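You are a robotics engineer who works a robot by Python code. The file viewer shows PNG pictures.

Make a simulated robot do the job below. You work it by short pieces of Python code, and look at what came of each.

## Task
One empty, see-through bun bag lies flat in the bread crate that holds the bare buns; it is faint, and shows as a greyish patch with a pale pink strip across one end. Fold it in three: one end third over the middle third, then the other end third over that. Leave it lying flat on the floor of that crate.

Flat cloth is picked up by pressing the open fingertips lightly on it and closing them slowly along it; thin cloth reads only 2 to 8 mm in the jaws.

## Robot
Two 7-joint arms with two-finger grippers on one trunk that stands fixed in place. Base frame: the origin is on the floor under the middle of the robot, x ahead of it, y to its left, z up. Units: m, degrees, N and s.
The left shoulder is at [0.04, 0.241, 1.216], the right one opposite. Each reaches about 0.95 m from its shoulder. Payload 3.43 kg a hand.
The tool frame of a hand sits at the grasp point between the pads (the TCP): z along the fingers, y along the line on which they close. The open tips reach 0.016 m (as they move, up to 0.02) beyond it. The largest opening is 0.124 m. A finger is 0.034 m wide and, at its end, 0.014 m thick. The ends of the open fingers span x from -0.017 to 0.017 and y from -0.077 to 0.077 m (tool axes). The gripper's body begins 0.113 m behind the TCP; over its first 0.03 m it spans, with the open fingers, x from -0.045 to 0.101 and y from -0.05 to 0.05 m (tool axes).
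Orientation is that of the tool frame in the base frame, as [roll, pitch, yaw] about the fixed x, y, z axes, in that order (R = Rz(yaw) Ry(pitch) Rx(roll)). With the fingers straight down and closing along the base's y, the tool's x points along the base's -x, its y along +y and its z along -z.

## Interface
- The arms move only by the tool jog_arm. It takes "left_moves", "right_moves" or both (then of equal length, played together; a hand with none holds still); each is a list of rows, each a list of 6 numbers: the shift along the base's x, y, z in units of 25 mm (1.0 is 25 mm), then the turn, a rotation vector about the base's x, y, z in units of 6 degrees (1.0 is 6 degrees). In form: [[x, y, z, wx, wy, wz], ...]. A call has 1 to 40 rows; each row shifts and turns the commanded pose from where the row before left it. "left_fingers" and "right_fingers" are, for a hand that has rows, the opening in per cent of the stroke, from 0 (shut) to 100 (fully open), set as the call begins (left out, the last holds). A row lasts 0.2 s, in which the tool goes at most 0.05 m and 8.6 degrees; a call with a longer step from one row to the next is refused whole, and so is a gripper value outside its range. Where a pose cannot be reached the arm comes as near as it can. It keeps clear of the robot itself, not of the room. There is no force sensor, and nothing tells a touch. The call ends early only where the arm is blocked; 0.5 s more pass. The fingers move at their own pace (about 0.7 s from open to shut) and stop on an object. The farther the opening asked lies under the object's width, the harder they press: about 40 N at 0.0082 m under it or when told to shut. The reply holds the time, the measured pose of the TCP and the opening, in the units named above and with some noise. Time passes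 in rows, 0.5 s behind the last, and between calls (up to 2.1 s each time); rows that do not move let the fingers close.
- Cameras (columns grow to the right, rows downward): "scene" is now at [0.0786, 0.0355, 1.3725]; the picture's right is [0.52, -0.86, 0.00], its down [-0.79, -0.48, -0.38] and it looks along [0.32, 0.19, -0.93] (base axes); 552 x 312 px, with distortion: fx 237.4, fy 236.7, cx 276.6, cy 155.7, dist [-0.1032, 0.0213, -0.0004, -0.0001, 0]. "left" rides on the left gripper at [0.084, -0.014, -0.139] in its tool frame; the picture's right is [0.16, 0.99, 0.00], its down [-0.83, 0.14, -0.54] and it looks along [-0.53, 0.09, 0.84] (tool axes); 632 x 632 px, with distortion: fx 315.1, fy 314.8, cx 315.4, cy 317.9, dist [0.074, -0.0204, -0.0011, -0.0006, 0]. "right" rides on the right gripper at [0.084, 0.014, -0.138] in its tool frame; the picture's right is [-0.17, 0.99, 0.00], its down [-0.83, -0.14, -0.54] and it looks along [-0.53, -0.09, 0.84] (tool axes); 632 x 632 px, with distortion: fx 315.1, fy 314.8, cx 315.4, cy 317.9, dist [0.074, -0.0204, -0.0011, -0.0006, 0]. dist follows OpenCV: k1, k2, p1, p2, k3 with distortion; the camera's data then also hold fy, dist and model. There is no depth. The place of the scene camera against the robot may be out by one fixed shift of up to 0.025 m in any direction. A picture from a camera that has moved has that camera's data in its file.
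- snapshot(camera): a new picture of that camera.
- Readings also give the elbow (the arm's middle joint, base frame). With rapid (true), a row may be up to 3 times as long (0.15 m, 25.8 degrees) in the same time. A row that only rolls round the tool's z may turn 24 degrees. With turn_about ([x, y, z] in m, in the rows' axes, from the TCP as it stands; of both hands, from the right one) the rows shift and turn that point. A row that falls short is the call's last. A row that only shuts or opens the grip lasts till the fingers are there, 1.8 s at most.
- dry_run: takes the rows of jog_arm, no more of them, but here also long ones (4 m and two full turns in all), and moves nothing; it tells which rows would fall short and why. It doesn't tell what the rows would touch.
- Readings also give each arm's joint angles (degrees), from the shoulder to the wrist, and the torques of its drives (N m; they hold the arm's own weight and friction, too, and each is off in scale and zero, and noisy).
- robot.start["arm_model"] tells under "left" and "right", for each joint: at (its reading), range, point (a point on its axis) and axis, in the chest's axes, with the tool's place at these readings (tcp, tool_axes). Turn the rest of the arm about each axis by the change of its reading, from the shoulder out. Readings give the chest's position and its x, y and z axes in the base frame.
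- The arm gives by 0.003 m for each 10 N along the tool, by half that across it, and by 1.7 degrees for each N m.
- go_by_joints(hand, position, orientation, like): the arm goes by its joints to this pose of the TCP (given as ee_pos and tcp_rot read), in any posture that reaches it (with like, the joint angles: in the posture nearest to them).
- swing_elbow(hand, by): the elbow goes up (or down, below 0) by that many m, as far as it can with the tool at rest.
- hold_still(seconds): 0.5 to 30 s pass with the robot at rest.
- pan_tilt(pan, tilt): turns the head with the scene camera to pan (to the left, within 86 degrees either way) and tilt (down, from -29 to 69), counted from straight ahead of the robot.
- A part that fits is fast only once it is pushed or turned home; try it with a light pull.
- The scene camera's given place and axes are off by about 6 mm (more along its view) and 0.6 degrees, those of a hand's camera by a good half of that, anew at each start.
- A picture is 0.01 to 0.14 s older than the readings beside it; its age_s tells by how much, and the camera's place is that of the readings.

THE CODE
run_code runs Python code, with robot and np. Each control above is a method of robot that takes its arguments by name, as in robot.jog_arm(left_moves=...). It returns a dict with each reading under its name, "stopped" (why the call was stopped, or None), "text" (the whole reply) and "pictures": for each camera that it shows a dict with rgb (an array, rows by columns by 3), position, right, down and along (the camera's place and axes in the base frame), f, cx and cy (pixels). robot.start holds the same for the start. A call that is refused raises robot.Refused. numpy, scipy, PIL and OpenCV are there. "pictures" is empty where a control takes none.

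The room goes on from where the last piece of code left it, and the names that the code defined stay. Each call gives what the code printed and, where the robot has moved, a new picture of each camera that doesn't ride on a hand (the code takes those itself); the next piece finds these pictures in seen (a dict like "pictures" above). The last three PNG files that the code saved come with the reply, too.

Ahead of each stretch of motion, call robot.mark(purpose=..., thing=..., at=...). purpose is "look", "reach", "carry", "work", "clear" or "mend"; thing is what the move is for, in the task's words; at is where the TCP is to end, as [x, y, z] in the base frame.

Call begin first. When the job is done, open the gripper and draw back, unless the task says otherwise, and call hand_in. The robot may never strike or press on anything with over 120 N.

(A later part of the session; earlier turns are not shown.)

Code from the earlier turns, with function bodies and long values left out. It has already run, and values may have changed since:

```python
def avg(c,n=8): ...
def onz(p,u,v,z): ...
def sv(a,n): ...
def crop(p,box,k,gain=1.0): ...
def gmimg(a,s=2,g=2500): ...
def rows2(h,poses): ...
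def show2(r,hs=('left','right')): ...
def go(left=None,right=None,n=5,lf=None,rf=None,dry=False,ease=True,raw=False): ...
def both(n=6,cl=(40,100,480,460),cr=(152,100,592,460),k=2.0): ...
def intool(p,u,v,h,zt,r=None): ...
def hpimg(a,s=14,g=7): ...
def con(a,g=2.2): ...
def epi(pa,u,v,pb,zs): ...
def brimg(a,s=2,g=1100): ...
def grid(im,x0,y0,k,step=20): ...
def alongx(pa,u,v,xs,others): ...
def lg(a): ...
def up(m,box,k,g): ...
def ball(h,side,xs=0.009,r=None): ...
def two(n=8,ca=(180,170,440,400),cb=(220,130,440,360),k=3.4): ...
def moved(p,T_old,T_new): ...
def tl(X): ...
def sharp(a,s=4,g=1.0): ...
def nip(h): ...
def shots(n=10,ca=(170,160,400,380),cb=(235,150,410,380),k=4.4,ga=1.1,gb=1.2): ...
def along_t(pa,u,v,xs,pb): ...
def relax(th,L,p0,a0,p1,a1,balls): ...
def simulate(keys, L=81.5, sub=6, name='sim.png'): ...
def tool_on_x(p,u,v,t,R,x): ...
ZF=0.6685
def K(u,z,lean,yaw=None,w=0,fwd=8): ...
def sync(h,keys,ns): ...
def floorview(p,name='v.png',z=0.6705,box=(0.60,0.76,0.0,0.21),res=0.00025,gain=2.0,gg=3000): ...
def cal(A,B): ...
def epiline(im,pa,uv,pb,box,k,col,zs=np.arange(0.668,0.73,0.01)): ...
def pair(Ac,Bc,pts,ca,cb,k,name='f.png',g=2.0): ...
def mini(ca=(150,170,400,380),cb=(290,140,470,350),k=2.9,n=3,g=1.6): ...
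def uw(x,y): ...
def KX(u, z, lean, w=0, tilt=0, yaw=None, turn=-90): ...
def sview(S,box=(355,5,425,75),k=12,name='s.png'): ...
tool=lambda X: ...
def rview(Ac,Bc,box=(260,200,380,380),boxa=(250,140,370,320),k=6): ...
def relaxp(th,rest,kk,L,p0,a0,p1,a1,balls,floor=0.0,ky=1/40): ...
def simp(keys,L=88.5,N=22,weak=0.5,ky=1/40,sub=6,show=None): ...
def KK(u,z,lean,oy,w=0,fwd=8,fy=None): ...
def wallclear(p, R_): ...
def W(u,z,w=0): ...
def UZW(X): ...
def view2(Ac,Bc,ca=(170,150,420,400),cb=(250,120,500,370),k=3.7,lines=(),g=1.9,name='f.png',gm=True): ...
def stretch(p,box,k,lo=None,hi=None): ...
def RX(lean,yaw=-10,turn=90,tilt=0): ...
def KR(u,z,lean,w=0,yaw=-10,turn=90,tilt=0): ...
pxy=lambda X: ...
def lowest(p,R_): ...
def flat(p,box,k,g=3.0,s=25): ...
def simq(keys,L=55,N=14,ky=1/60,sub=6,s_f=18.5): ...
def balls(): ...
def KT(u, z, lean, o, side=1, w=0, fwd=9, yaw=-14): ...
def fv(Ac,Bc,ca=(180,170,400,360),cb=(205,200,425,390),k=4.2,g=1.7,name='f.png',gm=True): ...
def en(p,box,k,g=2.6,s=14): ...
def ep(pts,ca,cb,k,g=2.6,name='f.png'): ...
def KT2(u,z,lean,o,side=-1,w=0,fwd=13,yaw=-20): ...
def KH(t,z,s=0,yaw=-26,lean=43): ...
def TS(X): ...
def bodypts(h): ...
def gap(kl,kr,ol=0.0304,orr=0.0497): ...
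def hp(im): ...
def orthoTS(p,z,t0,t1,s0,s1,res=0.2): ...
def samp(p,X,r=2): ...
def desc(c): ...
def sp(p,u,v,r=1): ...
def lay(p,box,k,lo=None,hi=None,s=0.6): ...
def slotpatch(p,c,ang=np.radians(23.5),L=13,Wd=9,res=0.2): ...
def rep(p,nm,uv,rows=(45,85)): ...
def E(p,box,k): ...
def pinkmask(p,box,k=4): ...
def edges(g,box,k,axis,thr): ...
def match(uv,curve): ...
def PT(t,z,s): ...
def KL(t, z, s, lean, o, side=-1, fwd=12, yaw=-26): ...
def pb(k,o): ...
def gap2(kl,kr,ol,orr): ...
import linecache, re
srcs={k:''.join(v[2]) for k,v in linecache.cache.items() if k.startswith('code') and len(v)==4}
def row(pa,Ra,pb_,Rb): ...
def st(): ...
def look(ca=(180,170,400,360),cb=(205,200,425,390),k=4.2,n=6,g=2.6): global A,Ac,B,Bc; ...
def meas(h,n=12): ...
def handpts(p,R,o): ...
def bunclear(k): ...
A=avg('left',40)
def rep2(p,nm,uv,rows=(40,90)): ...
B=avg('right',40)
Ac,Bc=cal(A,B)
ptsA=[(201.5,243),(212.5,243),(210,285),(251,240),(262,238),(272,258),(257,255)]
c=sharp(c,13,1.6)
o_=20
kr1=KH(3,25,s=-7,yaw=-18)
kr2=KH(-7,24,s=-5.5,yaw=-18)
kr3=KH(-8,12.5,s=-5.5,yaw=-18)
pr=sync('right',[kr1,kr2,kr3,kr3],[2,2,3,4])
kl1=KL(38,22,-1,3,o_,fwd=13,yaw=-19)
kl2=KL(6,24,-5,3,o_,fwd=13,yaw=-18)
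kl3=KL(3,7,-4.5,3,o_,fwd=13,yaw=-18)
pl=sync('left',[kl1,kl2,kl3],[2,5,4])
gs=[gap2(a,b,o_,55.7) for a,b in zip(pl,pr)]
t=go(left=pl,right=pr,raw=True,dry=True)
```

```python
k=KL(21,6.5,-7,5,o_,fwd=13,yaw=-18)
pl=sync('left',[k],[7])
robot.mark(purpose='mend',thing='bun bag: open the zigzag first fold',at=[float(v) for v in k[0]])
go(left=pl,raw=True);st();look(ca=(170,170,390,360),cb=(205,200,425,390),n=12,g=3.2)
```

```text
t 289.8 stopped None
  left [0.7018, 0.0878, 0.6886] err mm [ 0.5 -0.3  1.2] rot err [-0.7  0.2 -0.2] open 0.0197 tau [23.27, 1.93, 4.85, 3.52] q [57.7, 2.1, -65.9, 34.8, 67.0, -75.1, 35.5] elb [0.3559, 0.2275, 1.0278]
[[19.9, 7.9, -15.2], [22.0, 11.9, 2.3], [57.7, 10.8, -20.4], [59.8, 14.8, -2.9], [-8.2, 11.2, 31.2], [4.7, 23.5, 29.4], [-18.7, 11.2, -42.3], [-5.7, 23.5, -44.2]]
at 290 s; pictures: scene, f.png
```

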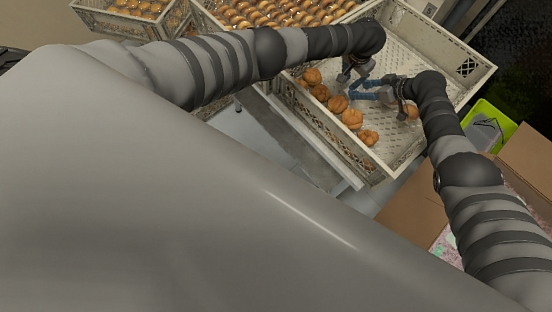

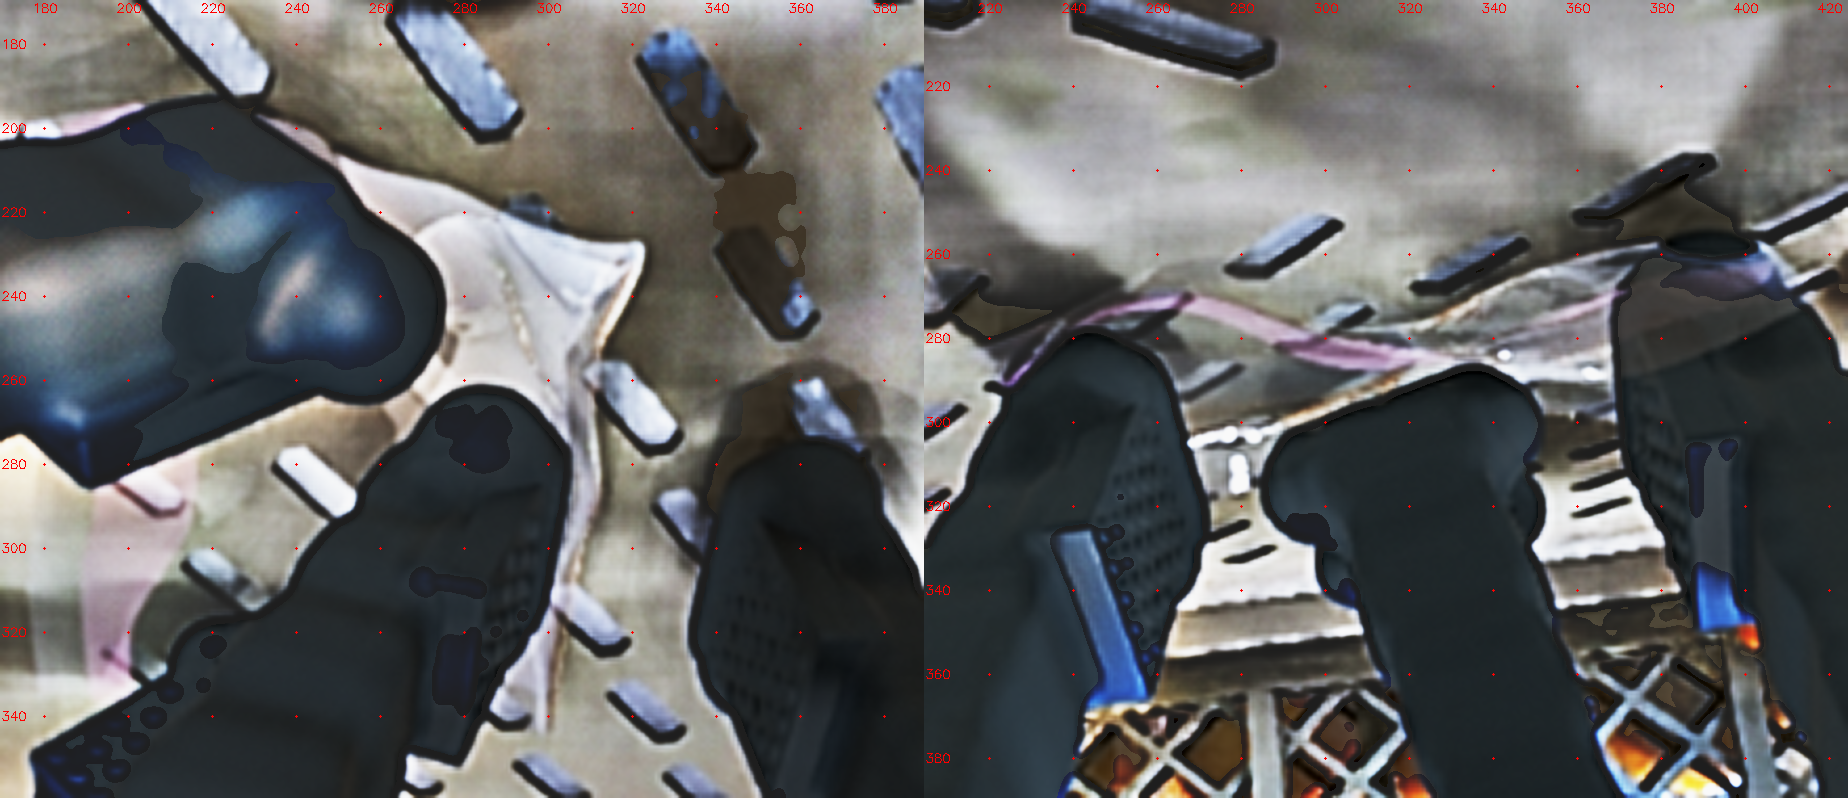

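```python
A=avg('left',24);B=avg('right',24);Ac,Bc=cal(A,B)
sv(np.hstack([en(Ac,(225,190,345,355),6.5,4.0,7),lay(Ac,(225,190,345,355),6.5,0.19,0.40)]),'a.png')
c=crop(Bc,(210,240,420,335),9).astype(np.float32);c=sharp(c,9,1.4)
sv(grid(np.clip((c-150)*2.4+140,0,255)*0.7+0.3*np.clip(c*2.2,0,255),210,240,9),'b.png')
for uv in [(323,227),(311,260),(313,285),(305,315),(301,343),(178,310),(216,285),(249,206)]: print(uv,[TS(onz(Ac,*uv,ZF+z/1000)).tolist() for z in (2,10)])
```

```text
0.19 0.4
(323, 227) [[28.5, 2.0, -48.2], [26.8, 10.0, -52.5]]
(311, 260) [[28.2, 2.0, -28.9], [26.5, 10.0, -34.5]]
(313, 285) [[33.8, 2.0, -13.3], [31.7, 10.0, -19.8]]
(305, 315) [[35.6, 2.0, 10.4], [33.4, 10.0, 2.5]]
(301, 343) [[40.0, 2.0, 36.6], [37.6, 10.0, 27.1]]
(178, 310) [[-35.1, 2.0, 25.2], [-33.0, 10.0, 16.4]]
(216, 285) [[-16.1, 2.0, 0.6], [-15.1, 10.0, -6.8]]
(249, 206) [[-5.5, 2.0, -48.7], [-5.2, 10.0, -53.1]]
at 290 s; pictures: a.png, b.png
```

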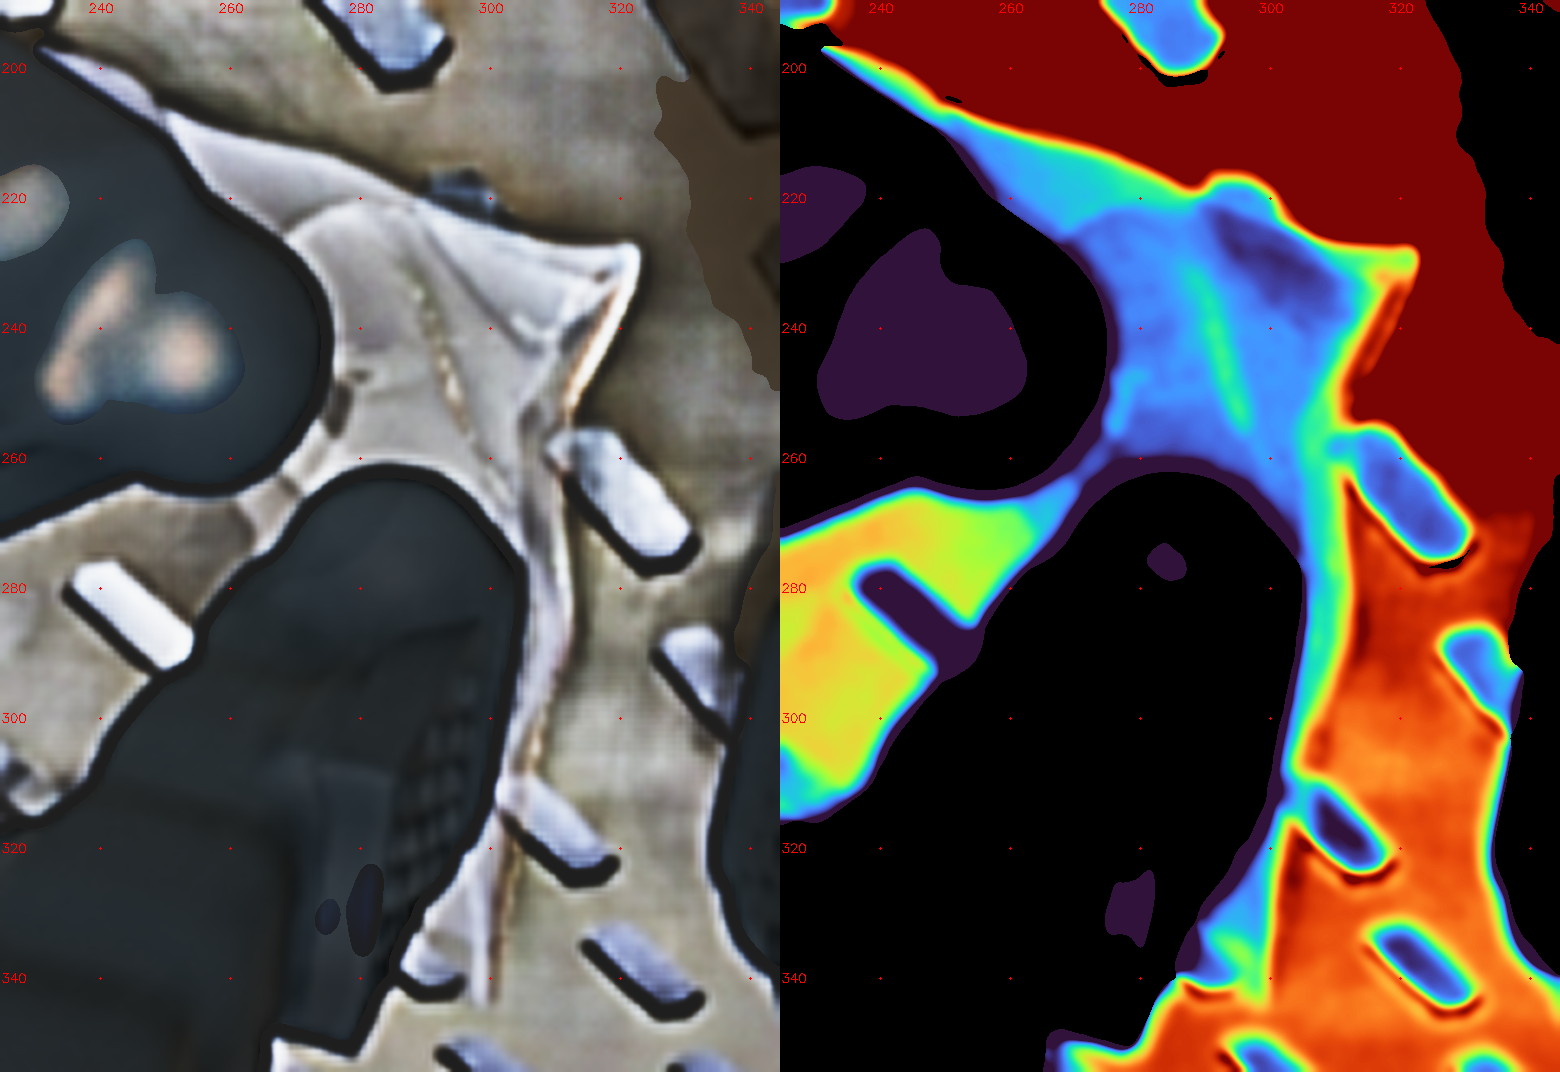

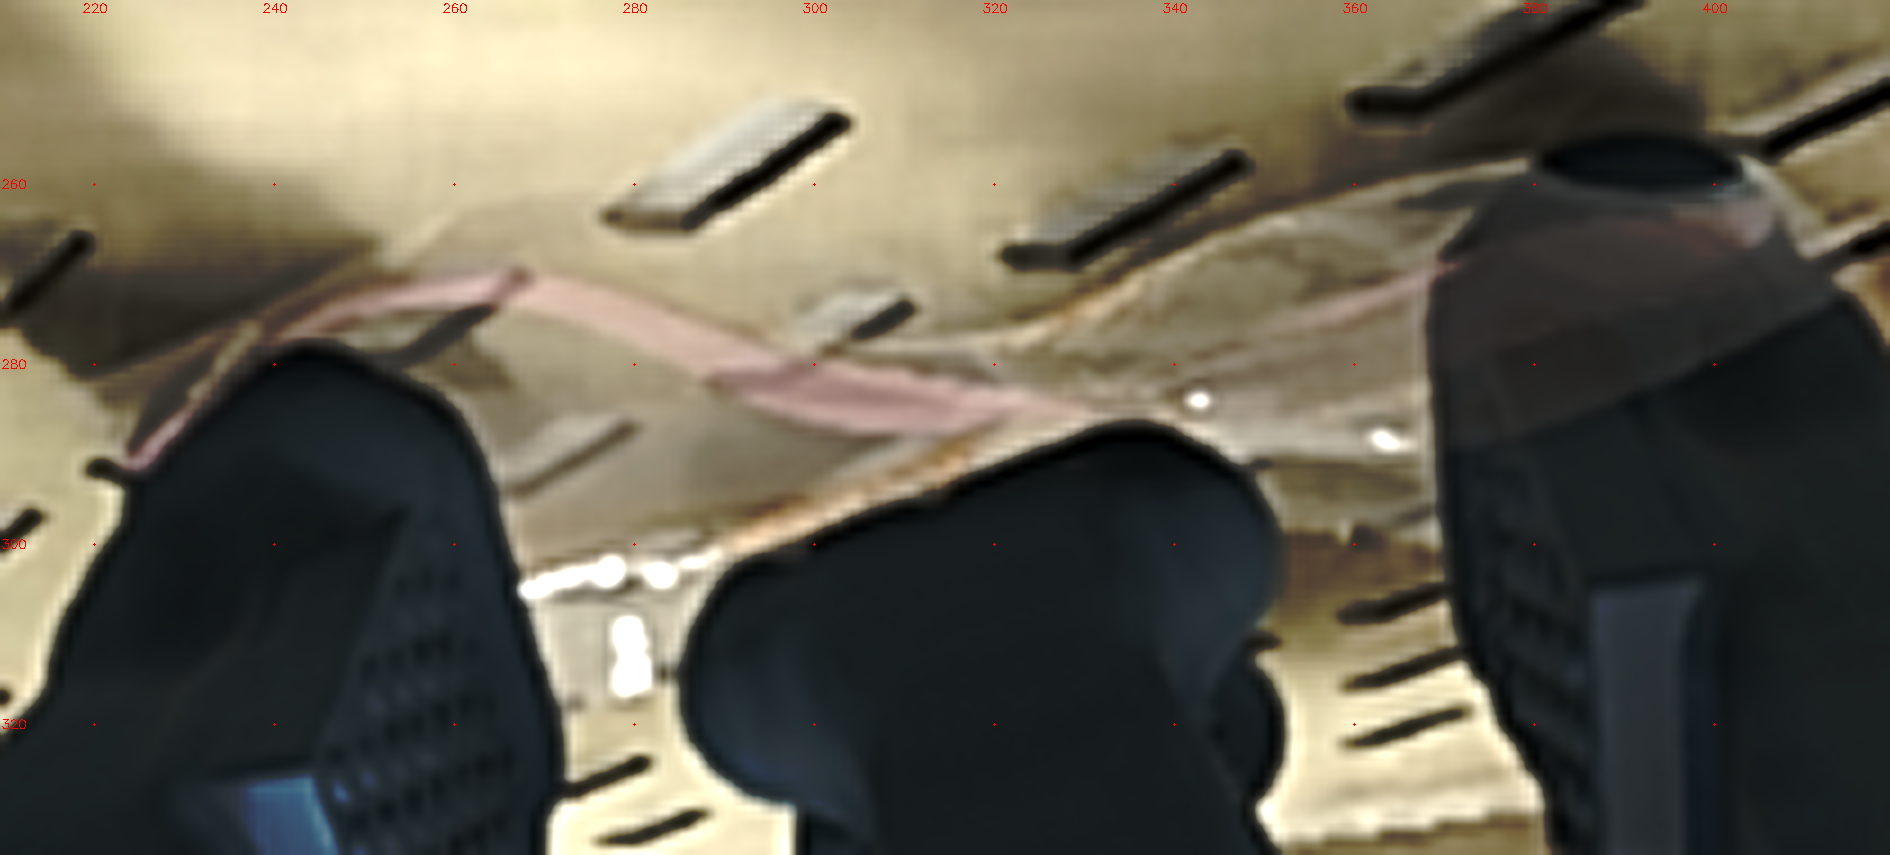

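```python
ks=[KL(25,9.5,-7.5,6,o_,fwd=13,yaw=-18),KL(34,9,-9,7,o_,fwd=13,yaw=-18),KL(44,7.5,-10,8,o_,fwd=13,yaw=-18)]
pl=sync('left',ks,[2,3,4]);print([wallclear(*k) for k in ks])
t=go(left=pl,raw=True,dry=True)
if 'every row' in t:
    robot.mark(purpose='mend',thing='bun bag: open the zigzag first fold',at=[float(v) for v in ks[-1][0]])
    go(left=pl,raw=True);st();look(ca=(130,170,350,360),cb=(205,200,425,390),n=16,g=3.2)
```

```text
[(64, 226), (58, 233), (50, 241)]
every row is in reach
t 292.0 stopped None
  left [0.7082, 0.1099, 0.6916] err mm [-0.3  0.3  2.2] rot err [ 0.1  0.3 -0.1] open 0.0192 tau [24.95, 0.83, 4.73, 3.83] q [58.4, 2.0, -66.7, 32.8, 64.9, -75.3, 35.2] elb [0.359, 0.223, 1.036]
[[43.6, 9.8, -19.3], [45.5, 13.7, -1.8], [80.7, 15.1, -24.4], [82.6, 19.0, -6.9], [-8.3, 11.2, 31.2], [4.6, 23.5, 29.4], [-18.8, 11.2, -42.3], [-5.8, 23.5, -44.2]]
at 292 s; pictures: scene, f.png
```

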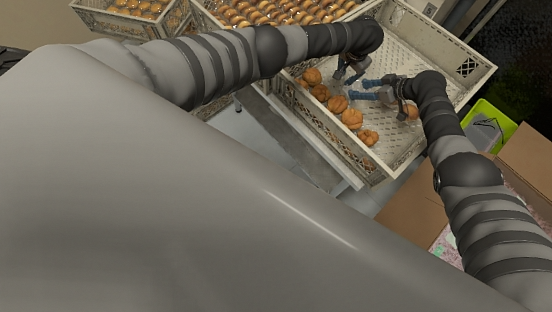

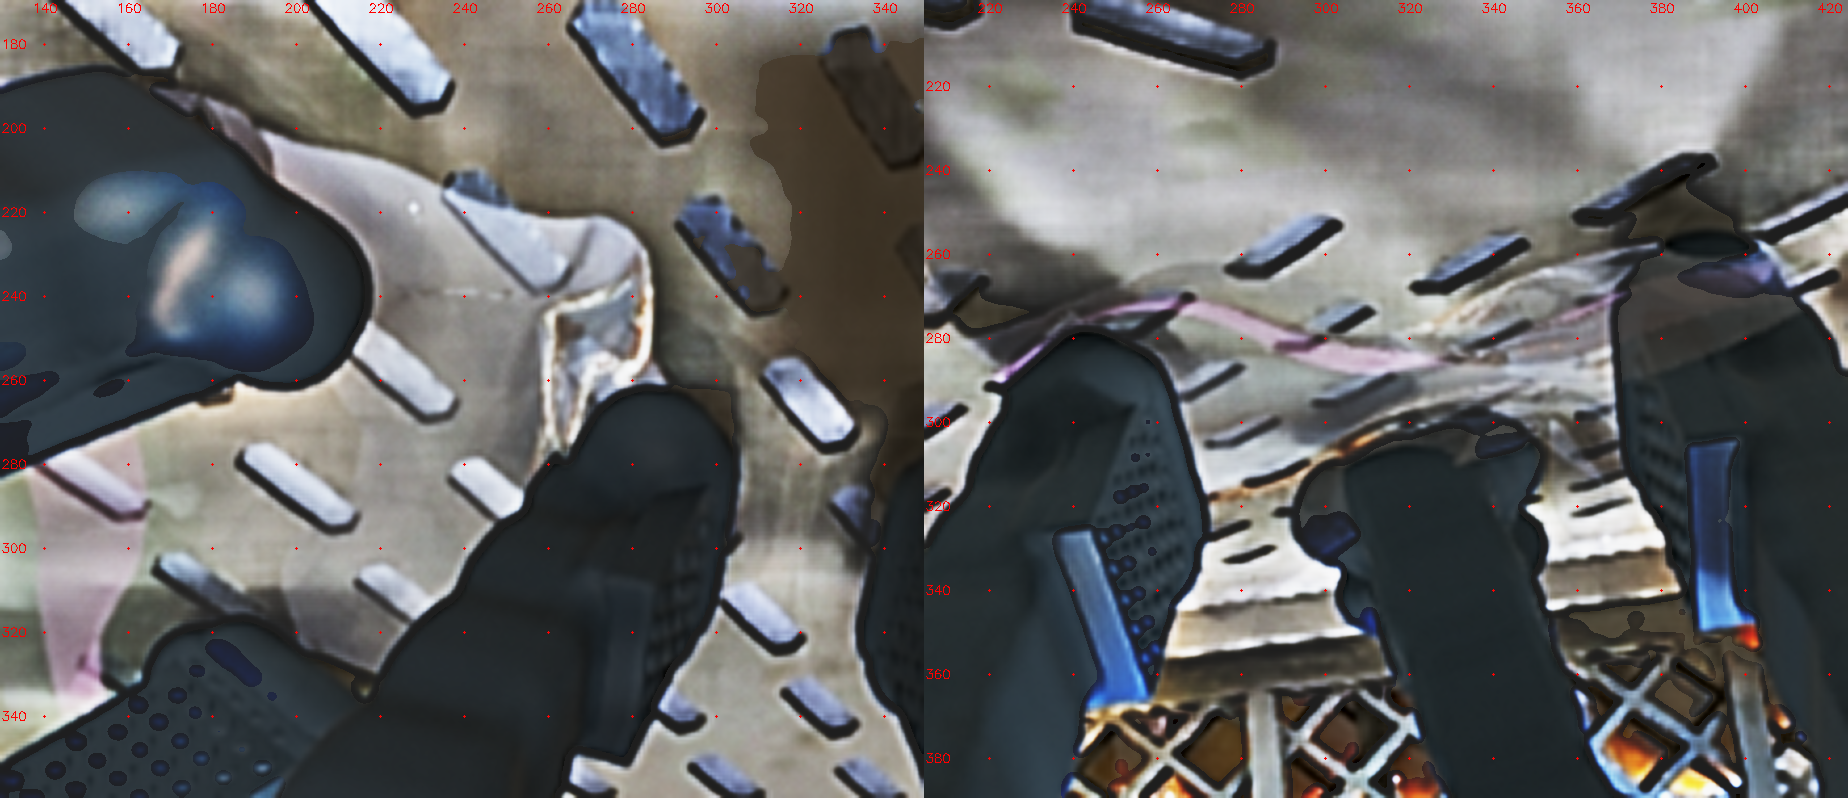

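```python
ks=[KL(54,7.5,-11.5,10,o_,fwd=13,yaw=-18),KL(66,7.5,-13,12,o_,fwd=13,yaw=-18)]
pl=sync('left',ks,[4,4]);print([wallclear(*k) for k in ks])
t=go(left=pl,raw=True,dry=True)
if 'every row' in t:
    robot.mark(purpose='mend',thing='bun bag: open the zigzag first fold',at=[float(v) for v in ks[-1][0]])
    go(left=pl,raw=True);st();look(ca=(110,170,330,360),cb=(205,200,425,390),n=16,g=3.2)
```

```text
[(45, 247), (38, 255)]
every row is in reach
t 294.2 stopped None
  left [0.7158, 0.1298, 0.6909] err mm [ 0.6 -0.1  0.3] rot err [0.2 0.2 0.1] open 0.0192 tau [26.86, -0.18, 5.47, 5.44] q [58.7, 2.4, -68.1, 32.2, 62.1, -75.3, 36.0] elb [0.36, 0.2277, 1.0364]
[[65.8, 7.9, -21.3], [67.4, 11.8, -3.7], [102.4, 15.8, -26.4], [104.0, 19.7, -8.9], [-8.1, 11.2, 31.3], [4.8, 23.5, 29.4], [-18.5, 11.2, -42.3], [-5.6, 23.5, -44.1]]
at 294 s; pictures: scene, f.png
```

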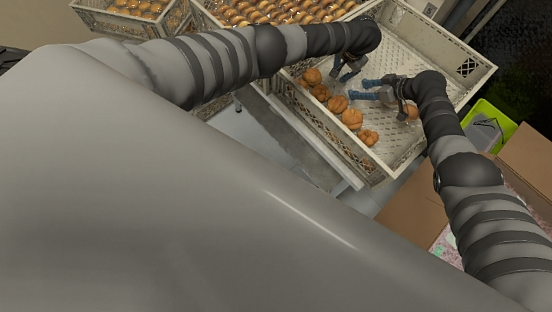

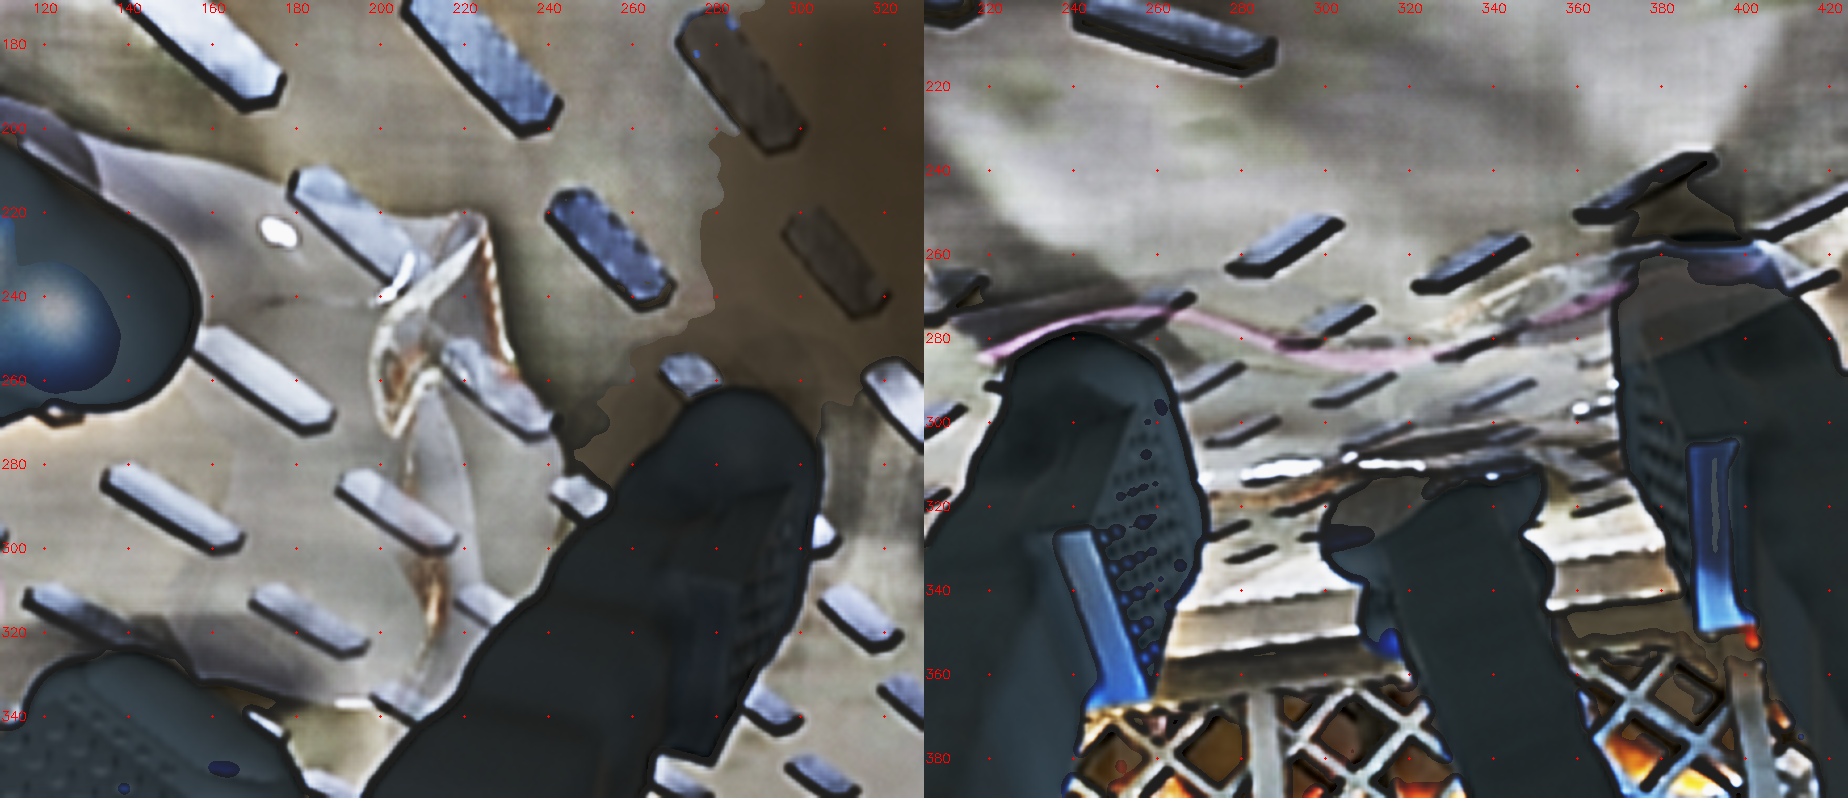

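```python
A=avg('left',30);B=avg('right',30);Ac,Bc=cal(A,B)
sv(np.hstack([en(Ac,(140,195,265,350),7,4.0,7),lay(Ac,(140,195,265,350),7,0.19,0.40)]),'a.png')
c=crop(Bc,(255,275,385,345),14).astype(np.float32);c=sharp(c,12,1.4)
sv(grid(np.clip((c-150)*2.4+140,0,255)*0.65+0.35*np.clip(c*2.4,0,255),255,275,14),'b.png')
ptsA=[(223,220),(198,255),(203,273),(213,258),(212,310),(222,292),(244,285)]
ep(ptsA,(180,205,265,345),(255,275,385,345),6.8,g=3.5)
for uv in ptsA+[(152,300),(132,205),(205,338)]: print(uv,[TS(onz(Ac,*uv,ZF+z/1000)).tolist() for z in (2,10,20)])
```

```text
0.19 0.4
(223, 220) [[30.1, 2.0, -47.5], [29.9, 10.0, -52.1], [29.8, 20.0, -57.9]]
(198, 255) [[20.7, 2.0, -27.2], [21.1, 10.0, -33.0], [21.7, 20.0, -40.4]]
(203, 273) [[23.3, 2.0, -16.9], [23.5, 10.0, -23.4], [23.9, 20.0, -31.5]]
(213, 258) [[27.2, 2.0, -26.7], [27.3, 10.0, -32.6], [27.3, 20.0, -39.9]]
(212, 310) [[28.9, 2.0, 8.3], [28.9, 10.0, 0.2], [28.8, 20.0, -9.8]]
(222, 292) [[33.0, 2.0, -5.8], [32.7, 10.0, -13.0], [32.2, 20.0, -22.0]]
(244, 285) [[43.4, 2.0, -12.4], [42.4, 10.0, -19.1], [41.2, 20.0, -27.7]]
(152, 300) [[0.3, 2.0, 4.8], [2.0, 10.0, -3.0], [4.1, 20.0, -12.7]]
(132, 205) [[-3.6, 2.0, -46.3], [-1.7, 10.0, -50.9], [0.7, 20.0, -56.9]]
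(205, 338) [[26.6, 2.0, 32.4], [26.7, 10.0, 23.0], [26.8, 20.0, 11.0]]
at 294 s; pictures: a.png, b.png, f.png
```

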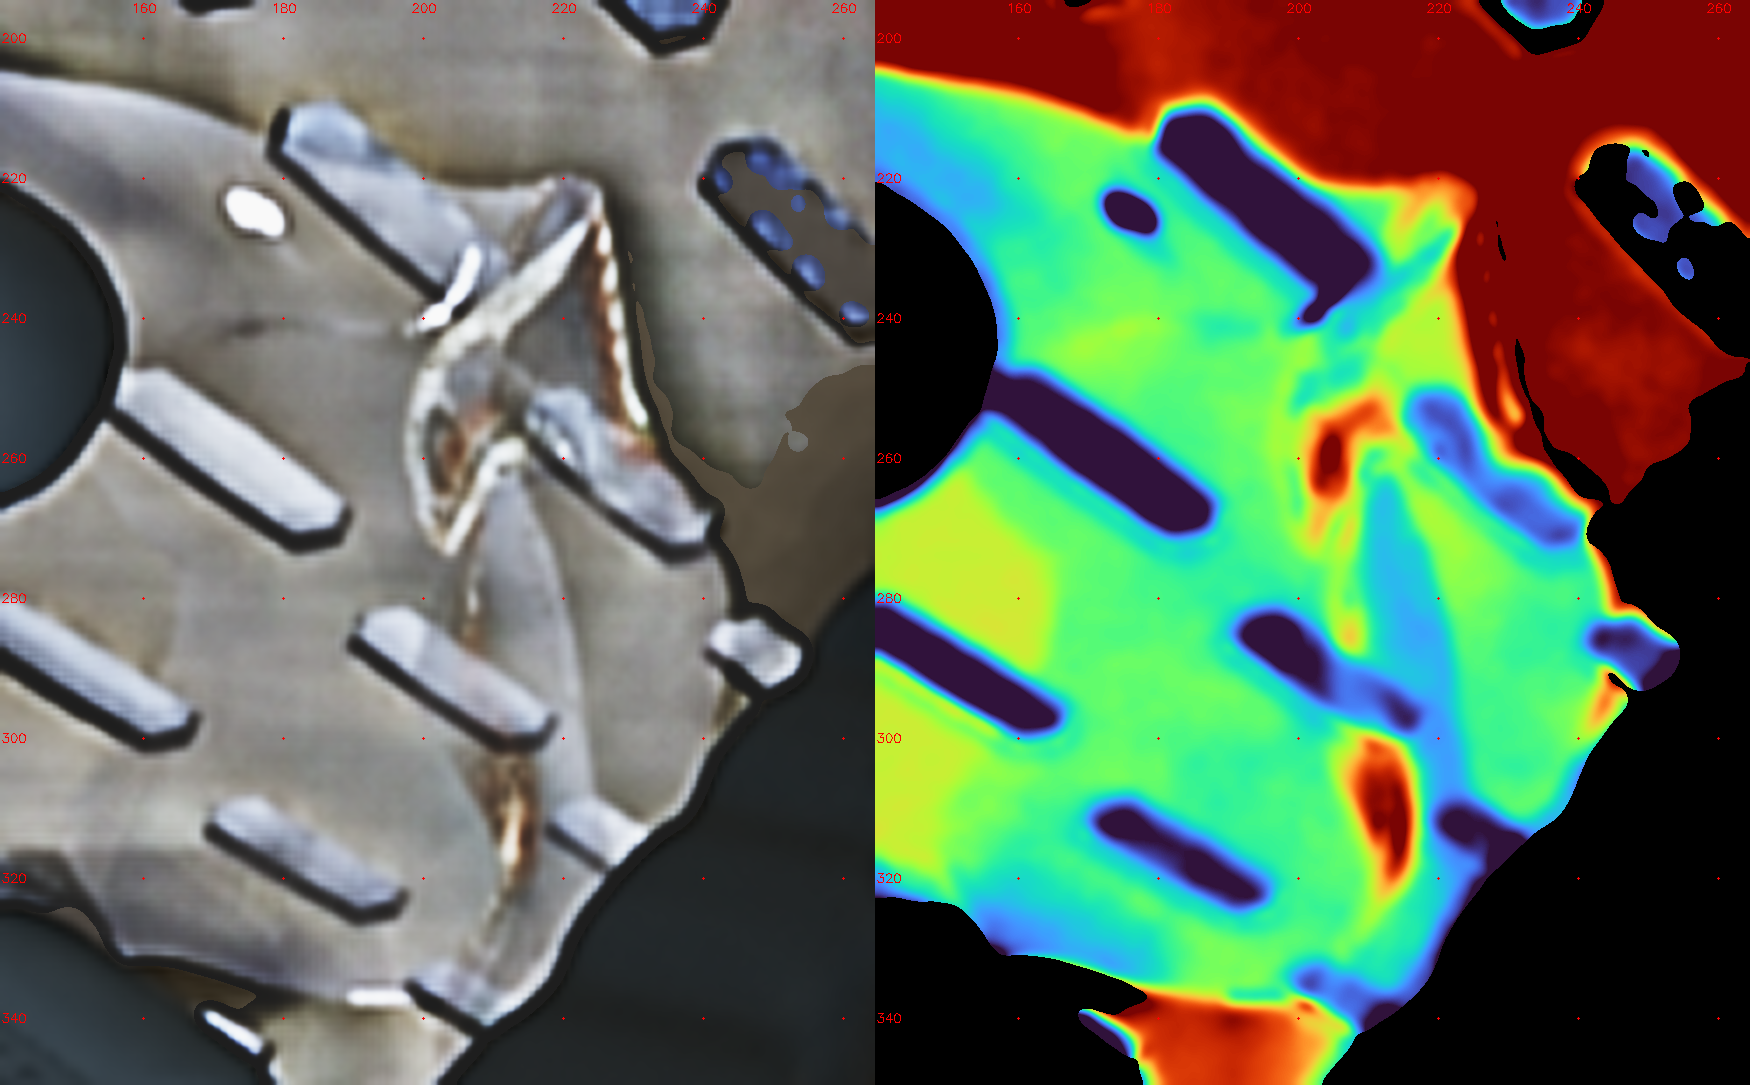

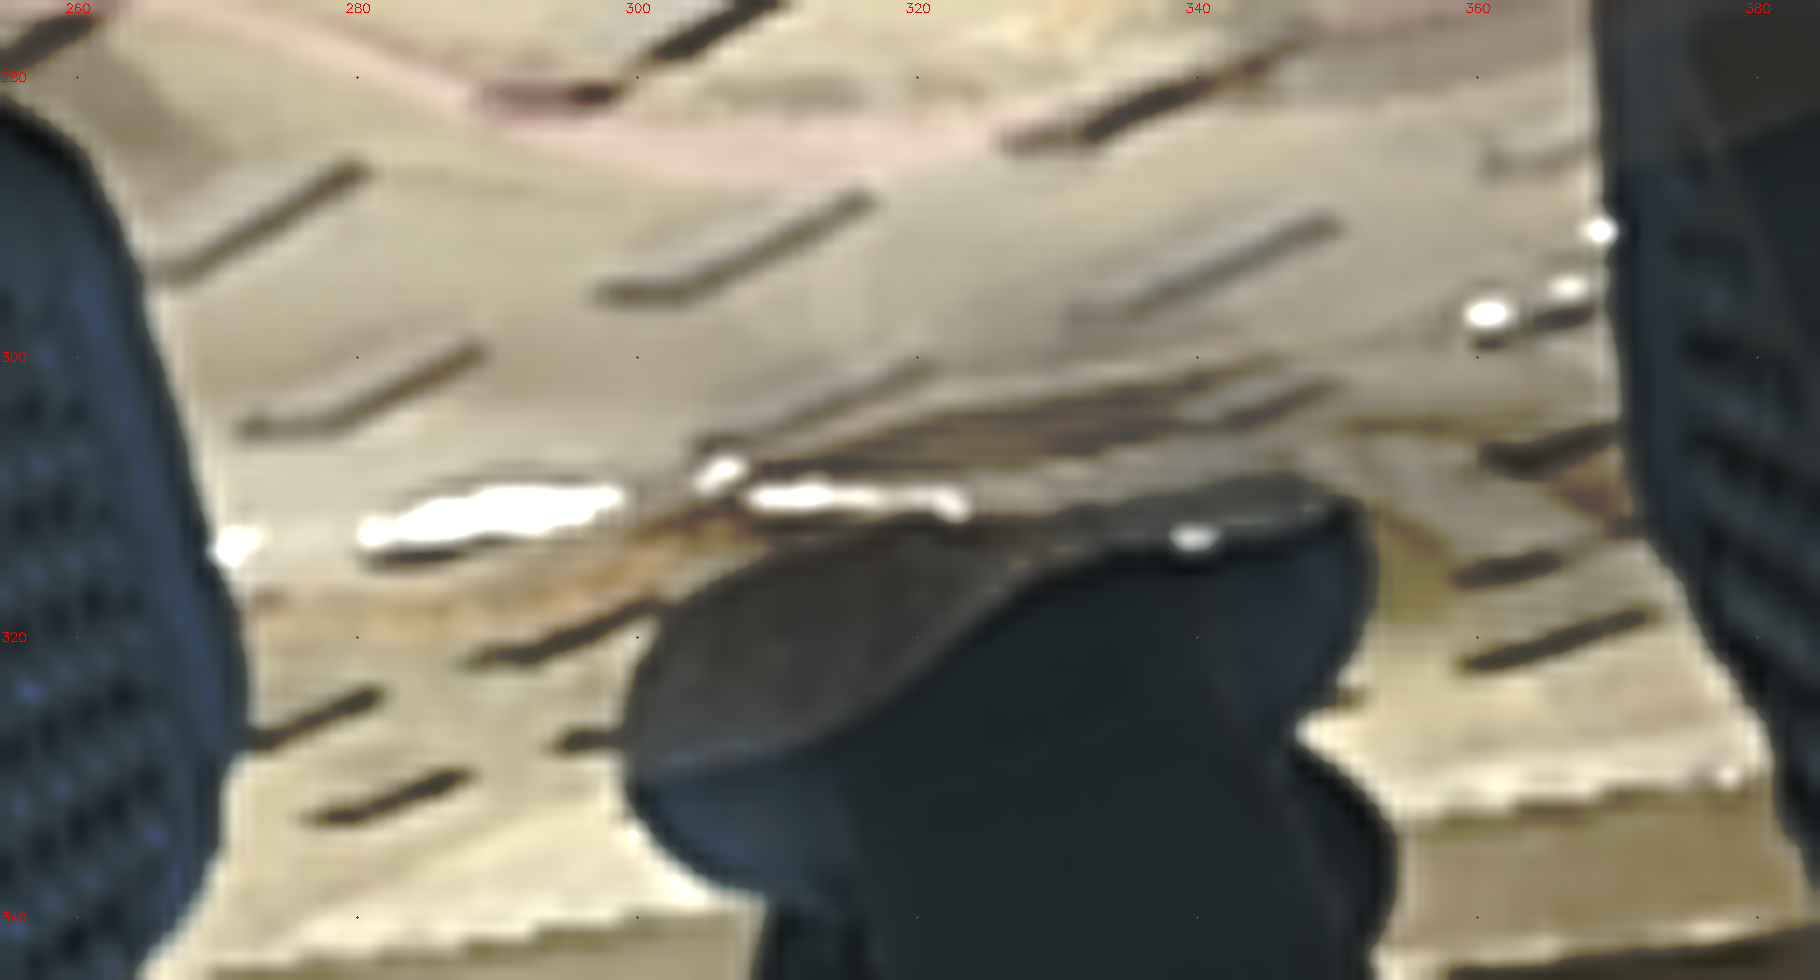

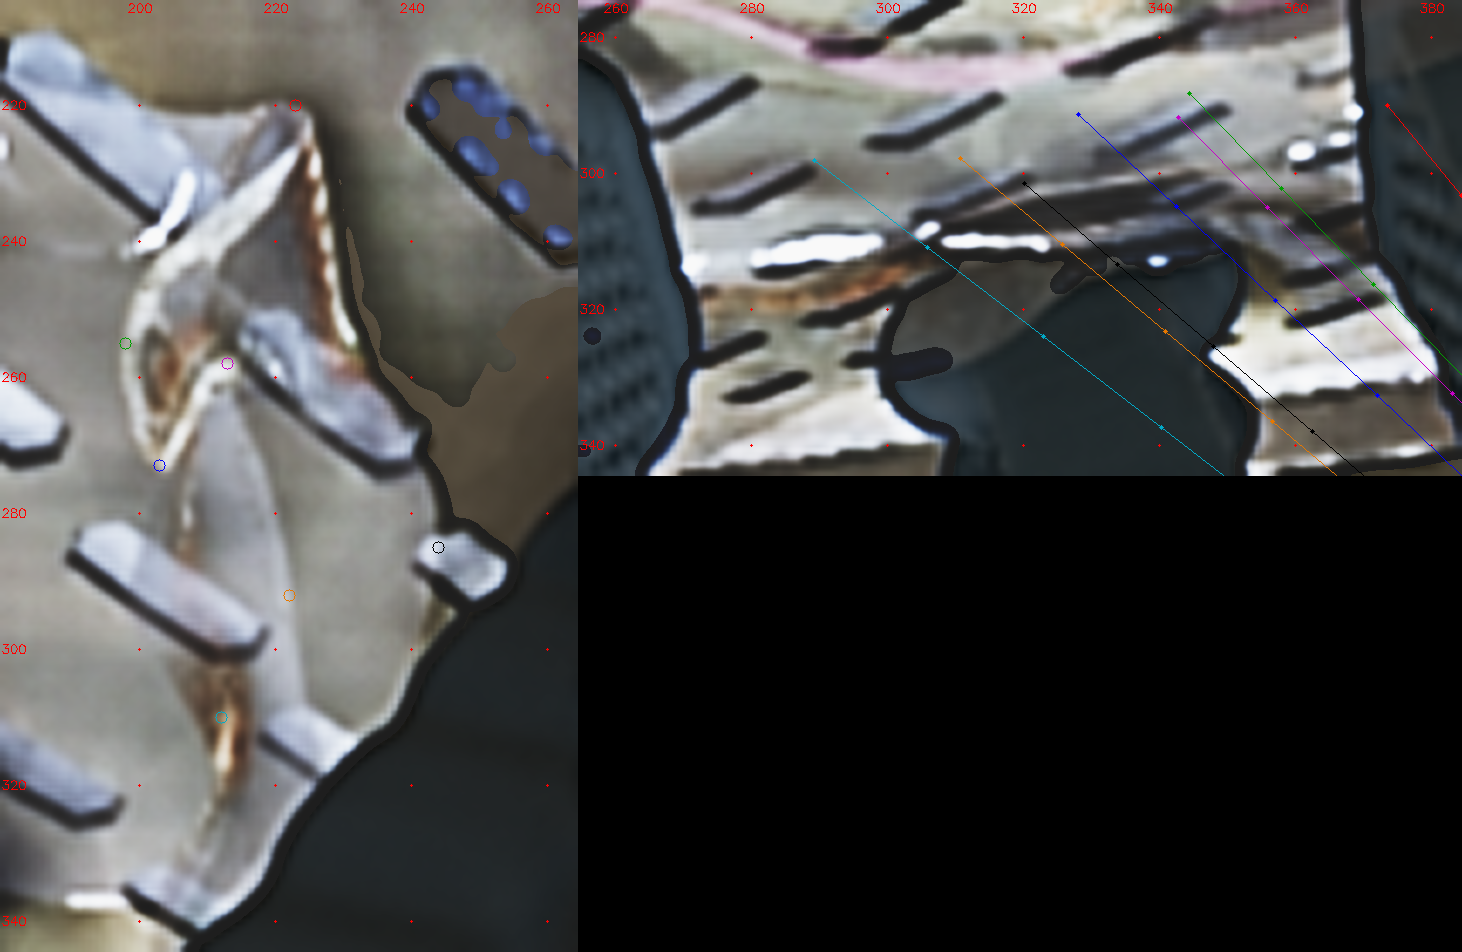

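View /workdir/runs/start0/r.png

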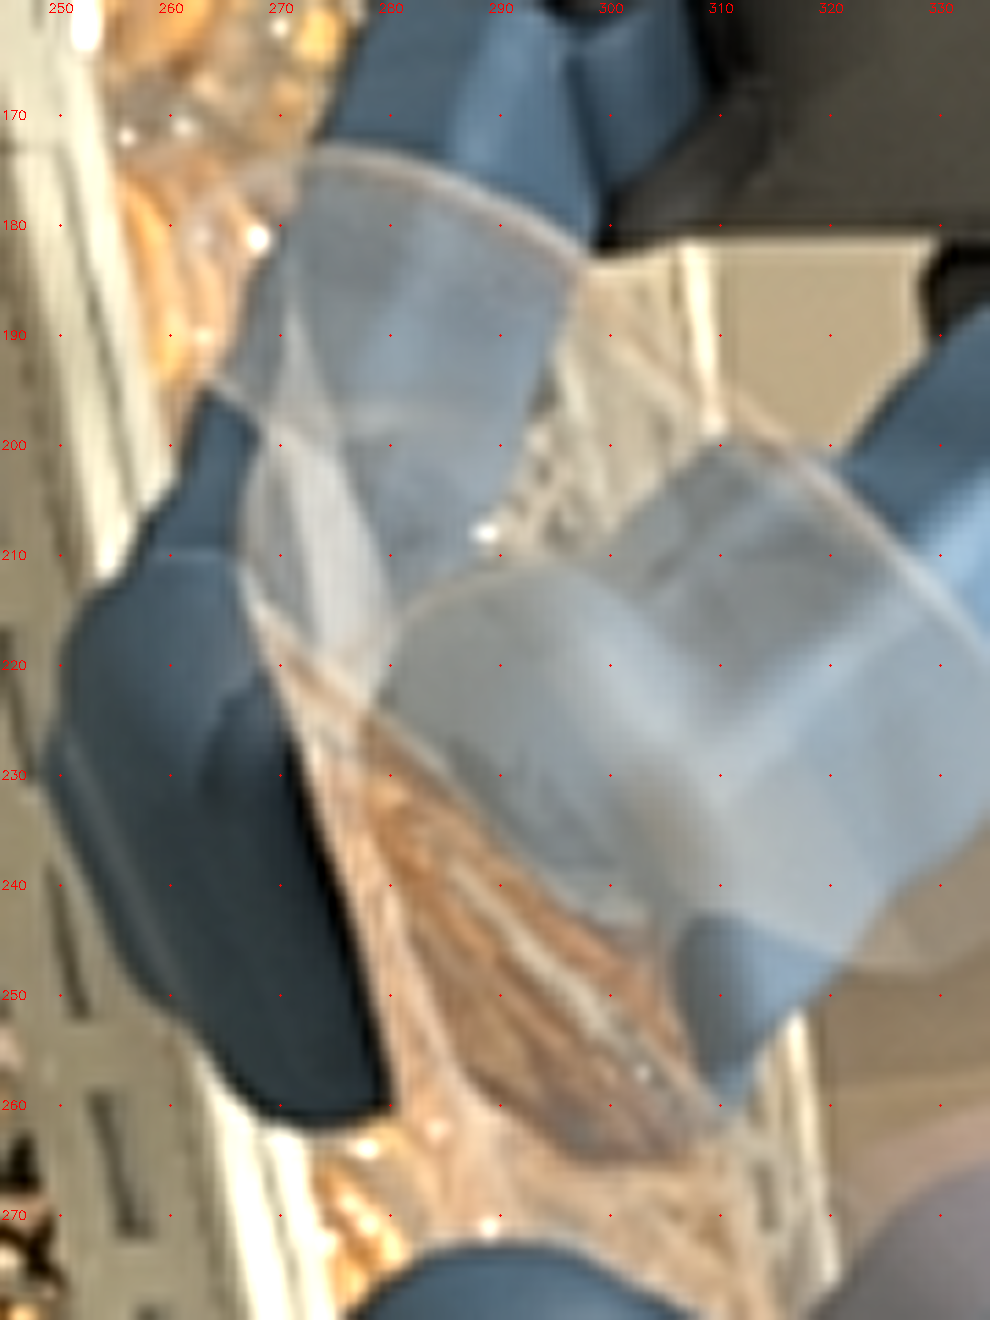

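```python
for k_ in sorted(srcs,key=lambda s:int(s[4:])):
    s_=srcs[k_]
    if 'robot.mark' in s_ and int(k_[4:])<120:
        print(k_,re.findall(r"purpose='(\w+)',\s*thing='([^']*)'",s_)[:2], re.findall(r'[lr]f=[\d.]+',s_))
```

```text
code5 [('reach', 'plain end of the bun bag')] []
code8 [('reach', 'plain end of the bun bag')] []
code9 [('reach', 'plain end of the bun bag')] []
code11 [('reach', 'plain end of the bun bag')] []
code13 [('work', 'plain end third of the bun bag')] []
code16 [('reach', 'pink end of the bun bag')] ['rf=40']
code18 [('reach', 'pink end of the bun bag')] ['rf=0']
code19 [('clear', 'plain end of the bun bag')] ['lf=30']
code23 [('reach', 'plain end of the bun bag')] ['lf=45']
code29 [('reach', 'plain end of the bun bag')] ['lf=58']
code31 [('mend', 'pleat in the plain end of the bun bag')] ['lf=30']
code33 [('mend', 'pleat in the plain end of the bun bag')] ['lf=16', 'lf=0']
code35 [('mend', 'pleat in the plain end of the bun bag')] []
code40 [('carry', 'bun bag to the crate floor')] []
code41 [('mend', 'puffed near side of the bun bag')] ['lf=25']
code44 [('mend', 'pleat in the plain end of the bun bag')] ['lf=4']
code45 [('mend', 'pleat in the plain end of the bun bag')] []
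code46 [('mend', 'pleat in the plain end of the bun bag')] []
code48 [('mend', 'pleat in the plain end of the bun bag')] []
code49 [('mend', 'puffed near side of the bun bag')] []
code50 [('look', 'plain end of the bun bag')] ['lf=62']
code52 [('mend', 'pleat in the plain end of the bun bag')] ['lf=5']
code53 [('mend', 'bun bag, smoothing it')] ['lf=50']
code54 [('mend', 'bun bag, smoothing it')] ['lf=4']
code55 [('mend', 'bun bag, smoothing it')] []
code58 [('mend', 'near side of the bun bag')] ['lf=45']
code59 [('mend', 'near side of the bun bag')] ['lf=14']
code60 [('clear', 'bun bag')] ['lf=62']
code61 [('reach', 'plain end of the bun bag')] ['lf=50']
code67 [('reach', 'plain end of the bun bag')] []
code69 [('reach', 'plain end of the bun bag')] ['lf=0']
code71 [('reach', 'pink end of the bun bag')] ['rf=12']
code76 [('carry', 'bun bag')] []
code79 [('work', 'bun bag, first end third')] []
code85 [('mend', 'bun bag, buckled pink flap')] []
code86 [('clear', 'pink end of the bun bag')] ['rf=7']
code89 [('reach', 'middle third of the bun bag, to pin it')] ['rf=37']
code92 [('mend', 'curled corner of the bun bag')] ['rf=3']
code95 [('work', 'bun bag, first end third')] []
code97 [('work', 'bun bag, first end third')] ['lf=15']
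code100 [('clear', 'bun bag, first end third')] []
code105 [('mend', 'bunched plain end of the bun bag')] ['lf=25']
code107 [('clear', 'bun bag, first end third')] []
code109 [('mend', 'bun bag, back onto the crate floor')] ['rf=60']
code111 [('mend', 'bun bag, first end third')] []
code114 [('work', 'bun bag, first end third')] ['rf=48']
code116 [('work', 'bun bag, first crease')] []
code118 [('work', 'bun bag, first crease')] ['rf=39']
code119 [('reach', 'pink end third of the bun bag')] []
at 294 s; pictures: none, as the robot has not moved
```

```python
import inspect
st()
look()
```

```text
[[65.8, 7.9, -21.3], [67.4, 11.8, -3.7], [102.4, 15.8, -26.4], [104.0, 19.7, -8.9], [-8.1, 11.2, 31.3], [4.8, 23.5, 29.4], [-18.5, 11.2, -42.3], [-5.6, 23.5, -44.1]]
at 294 s; pictures: f.png
```

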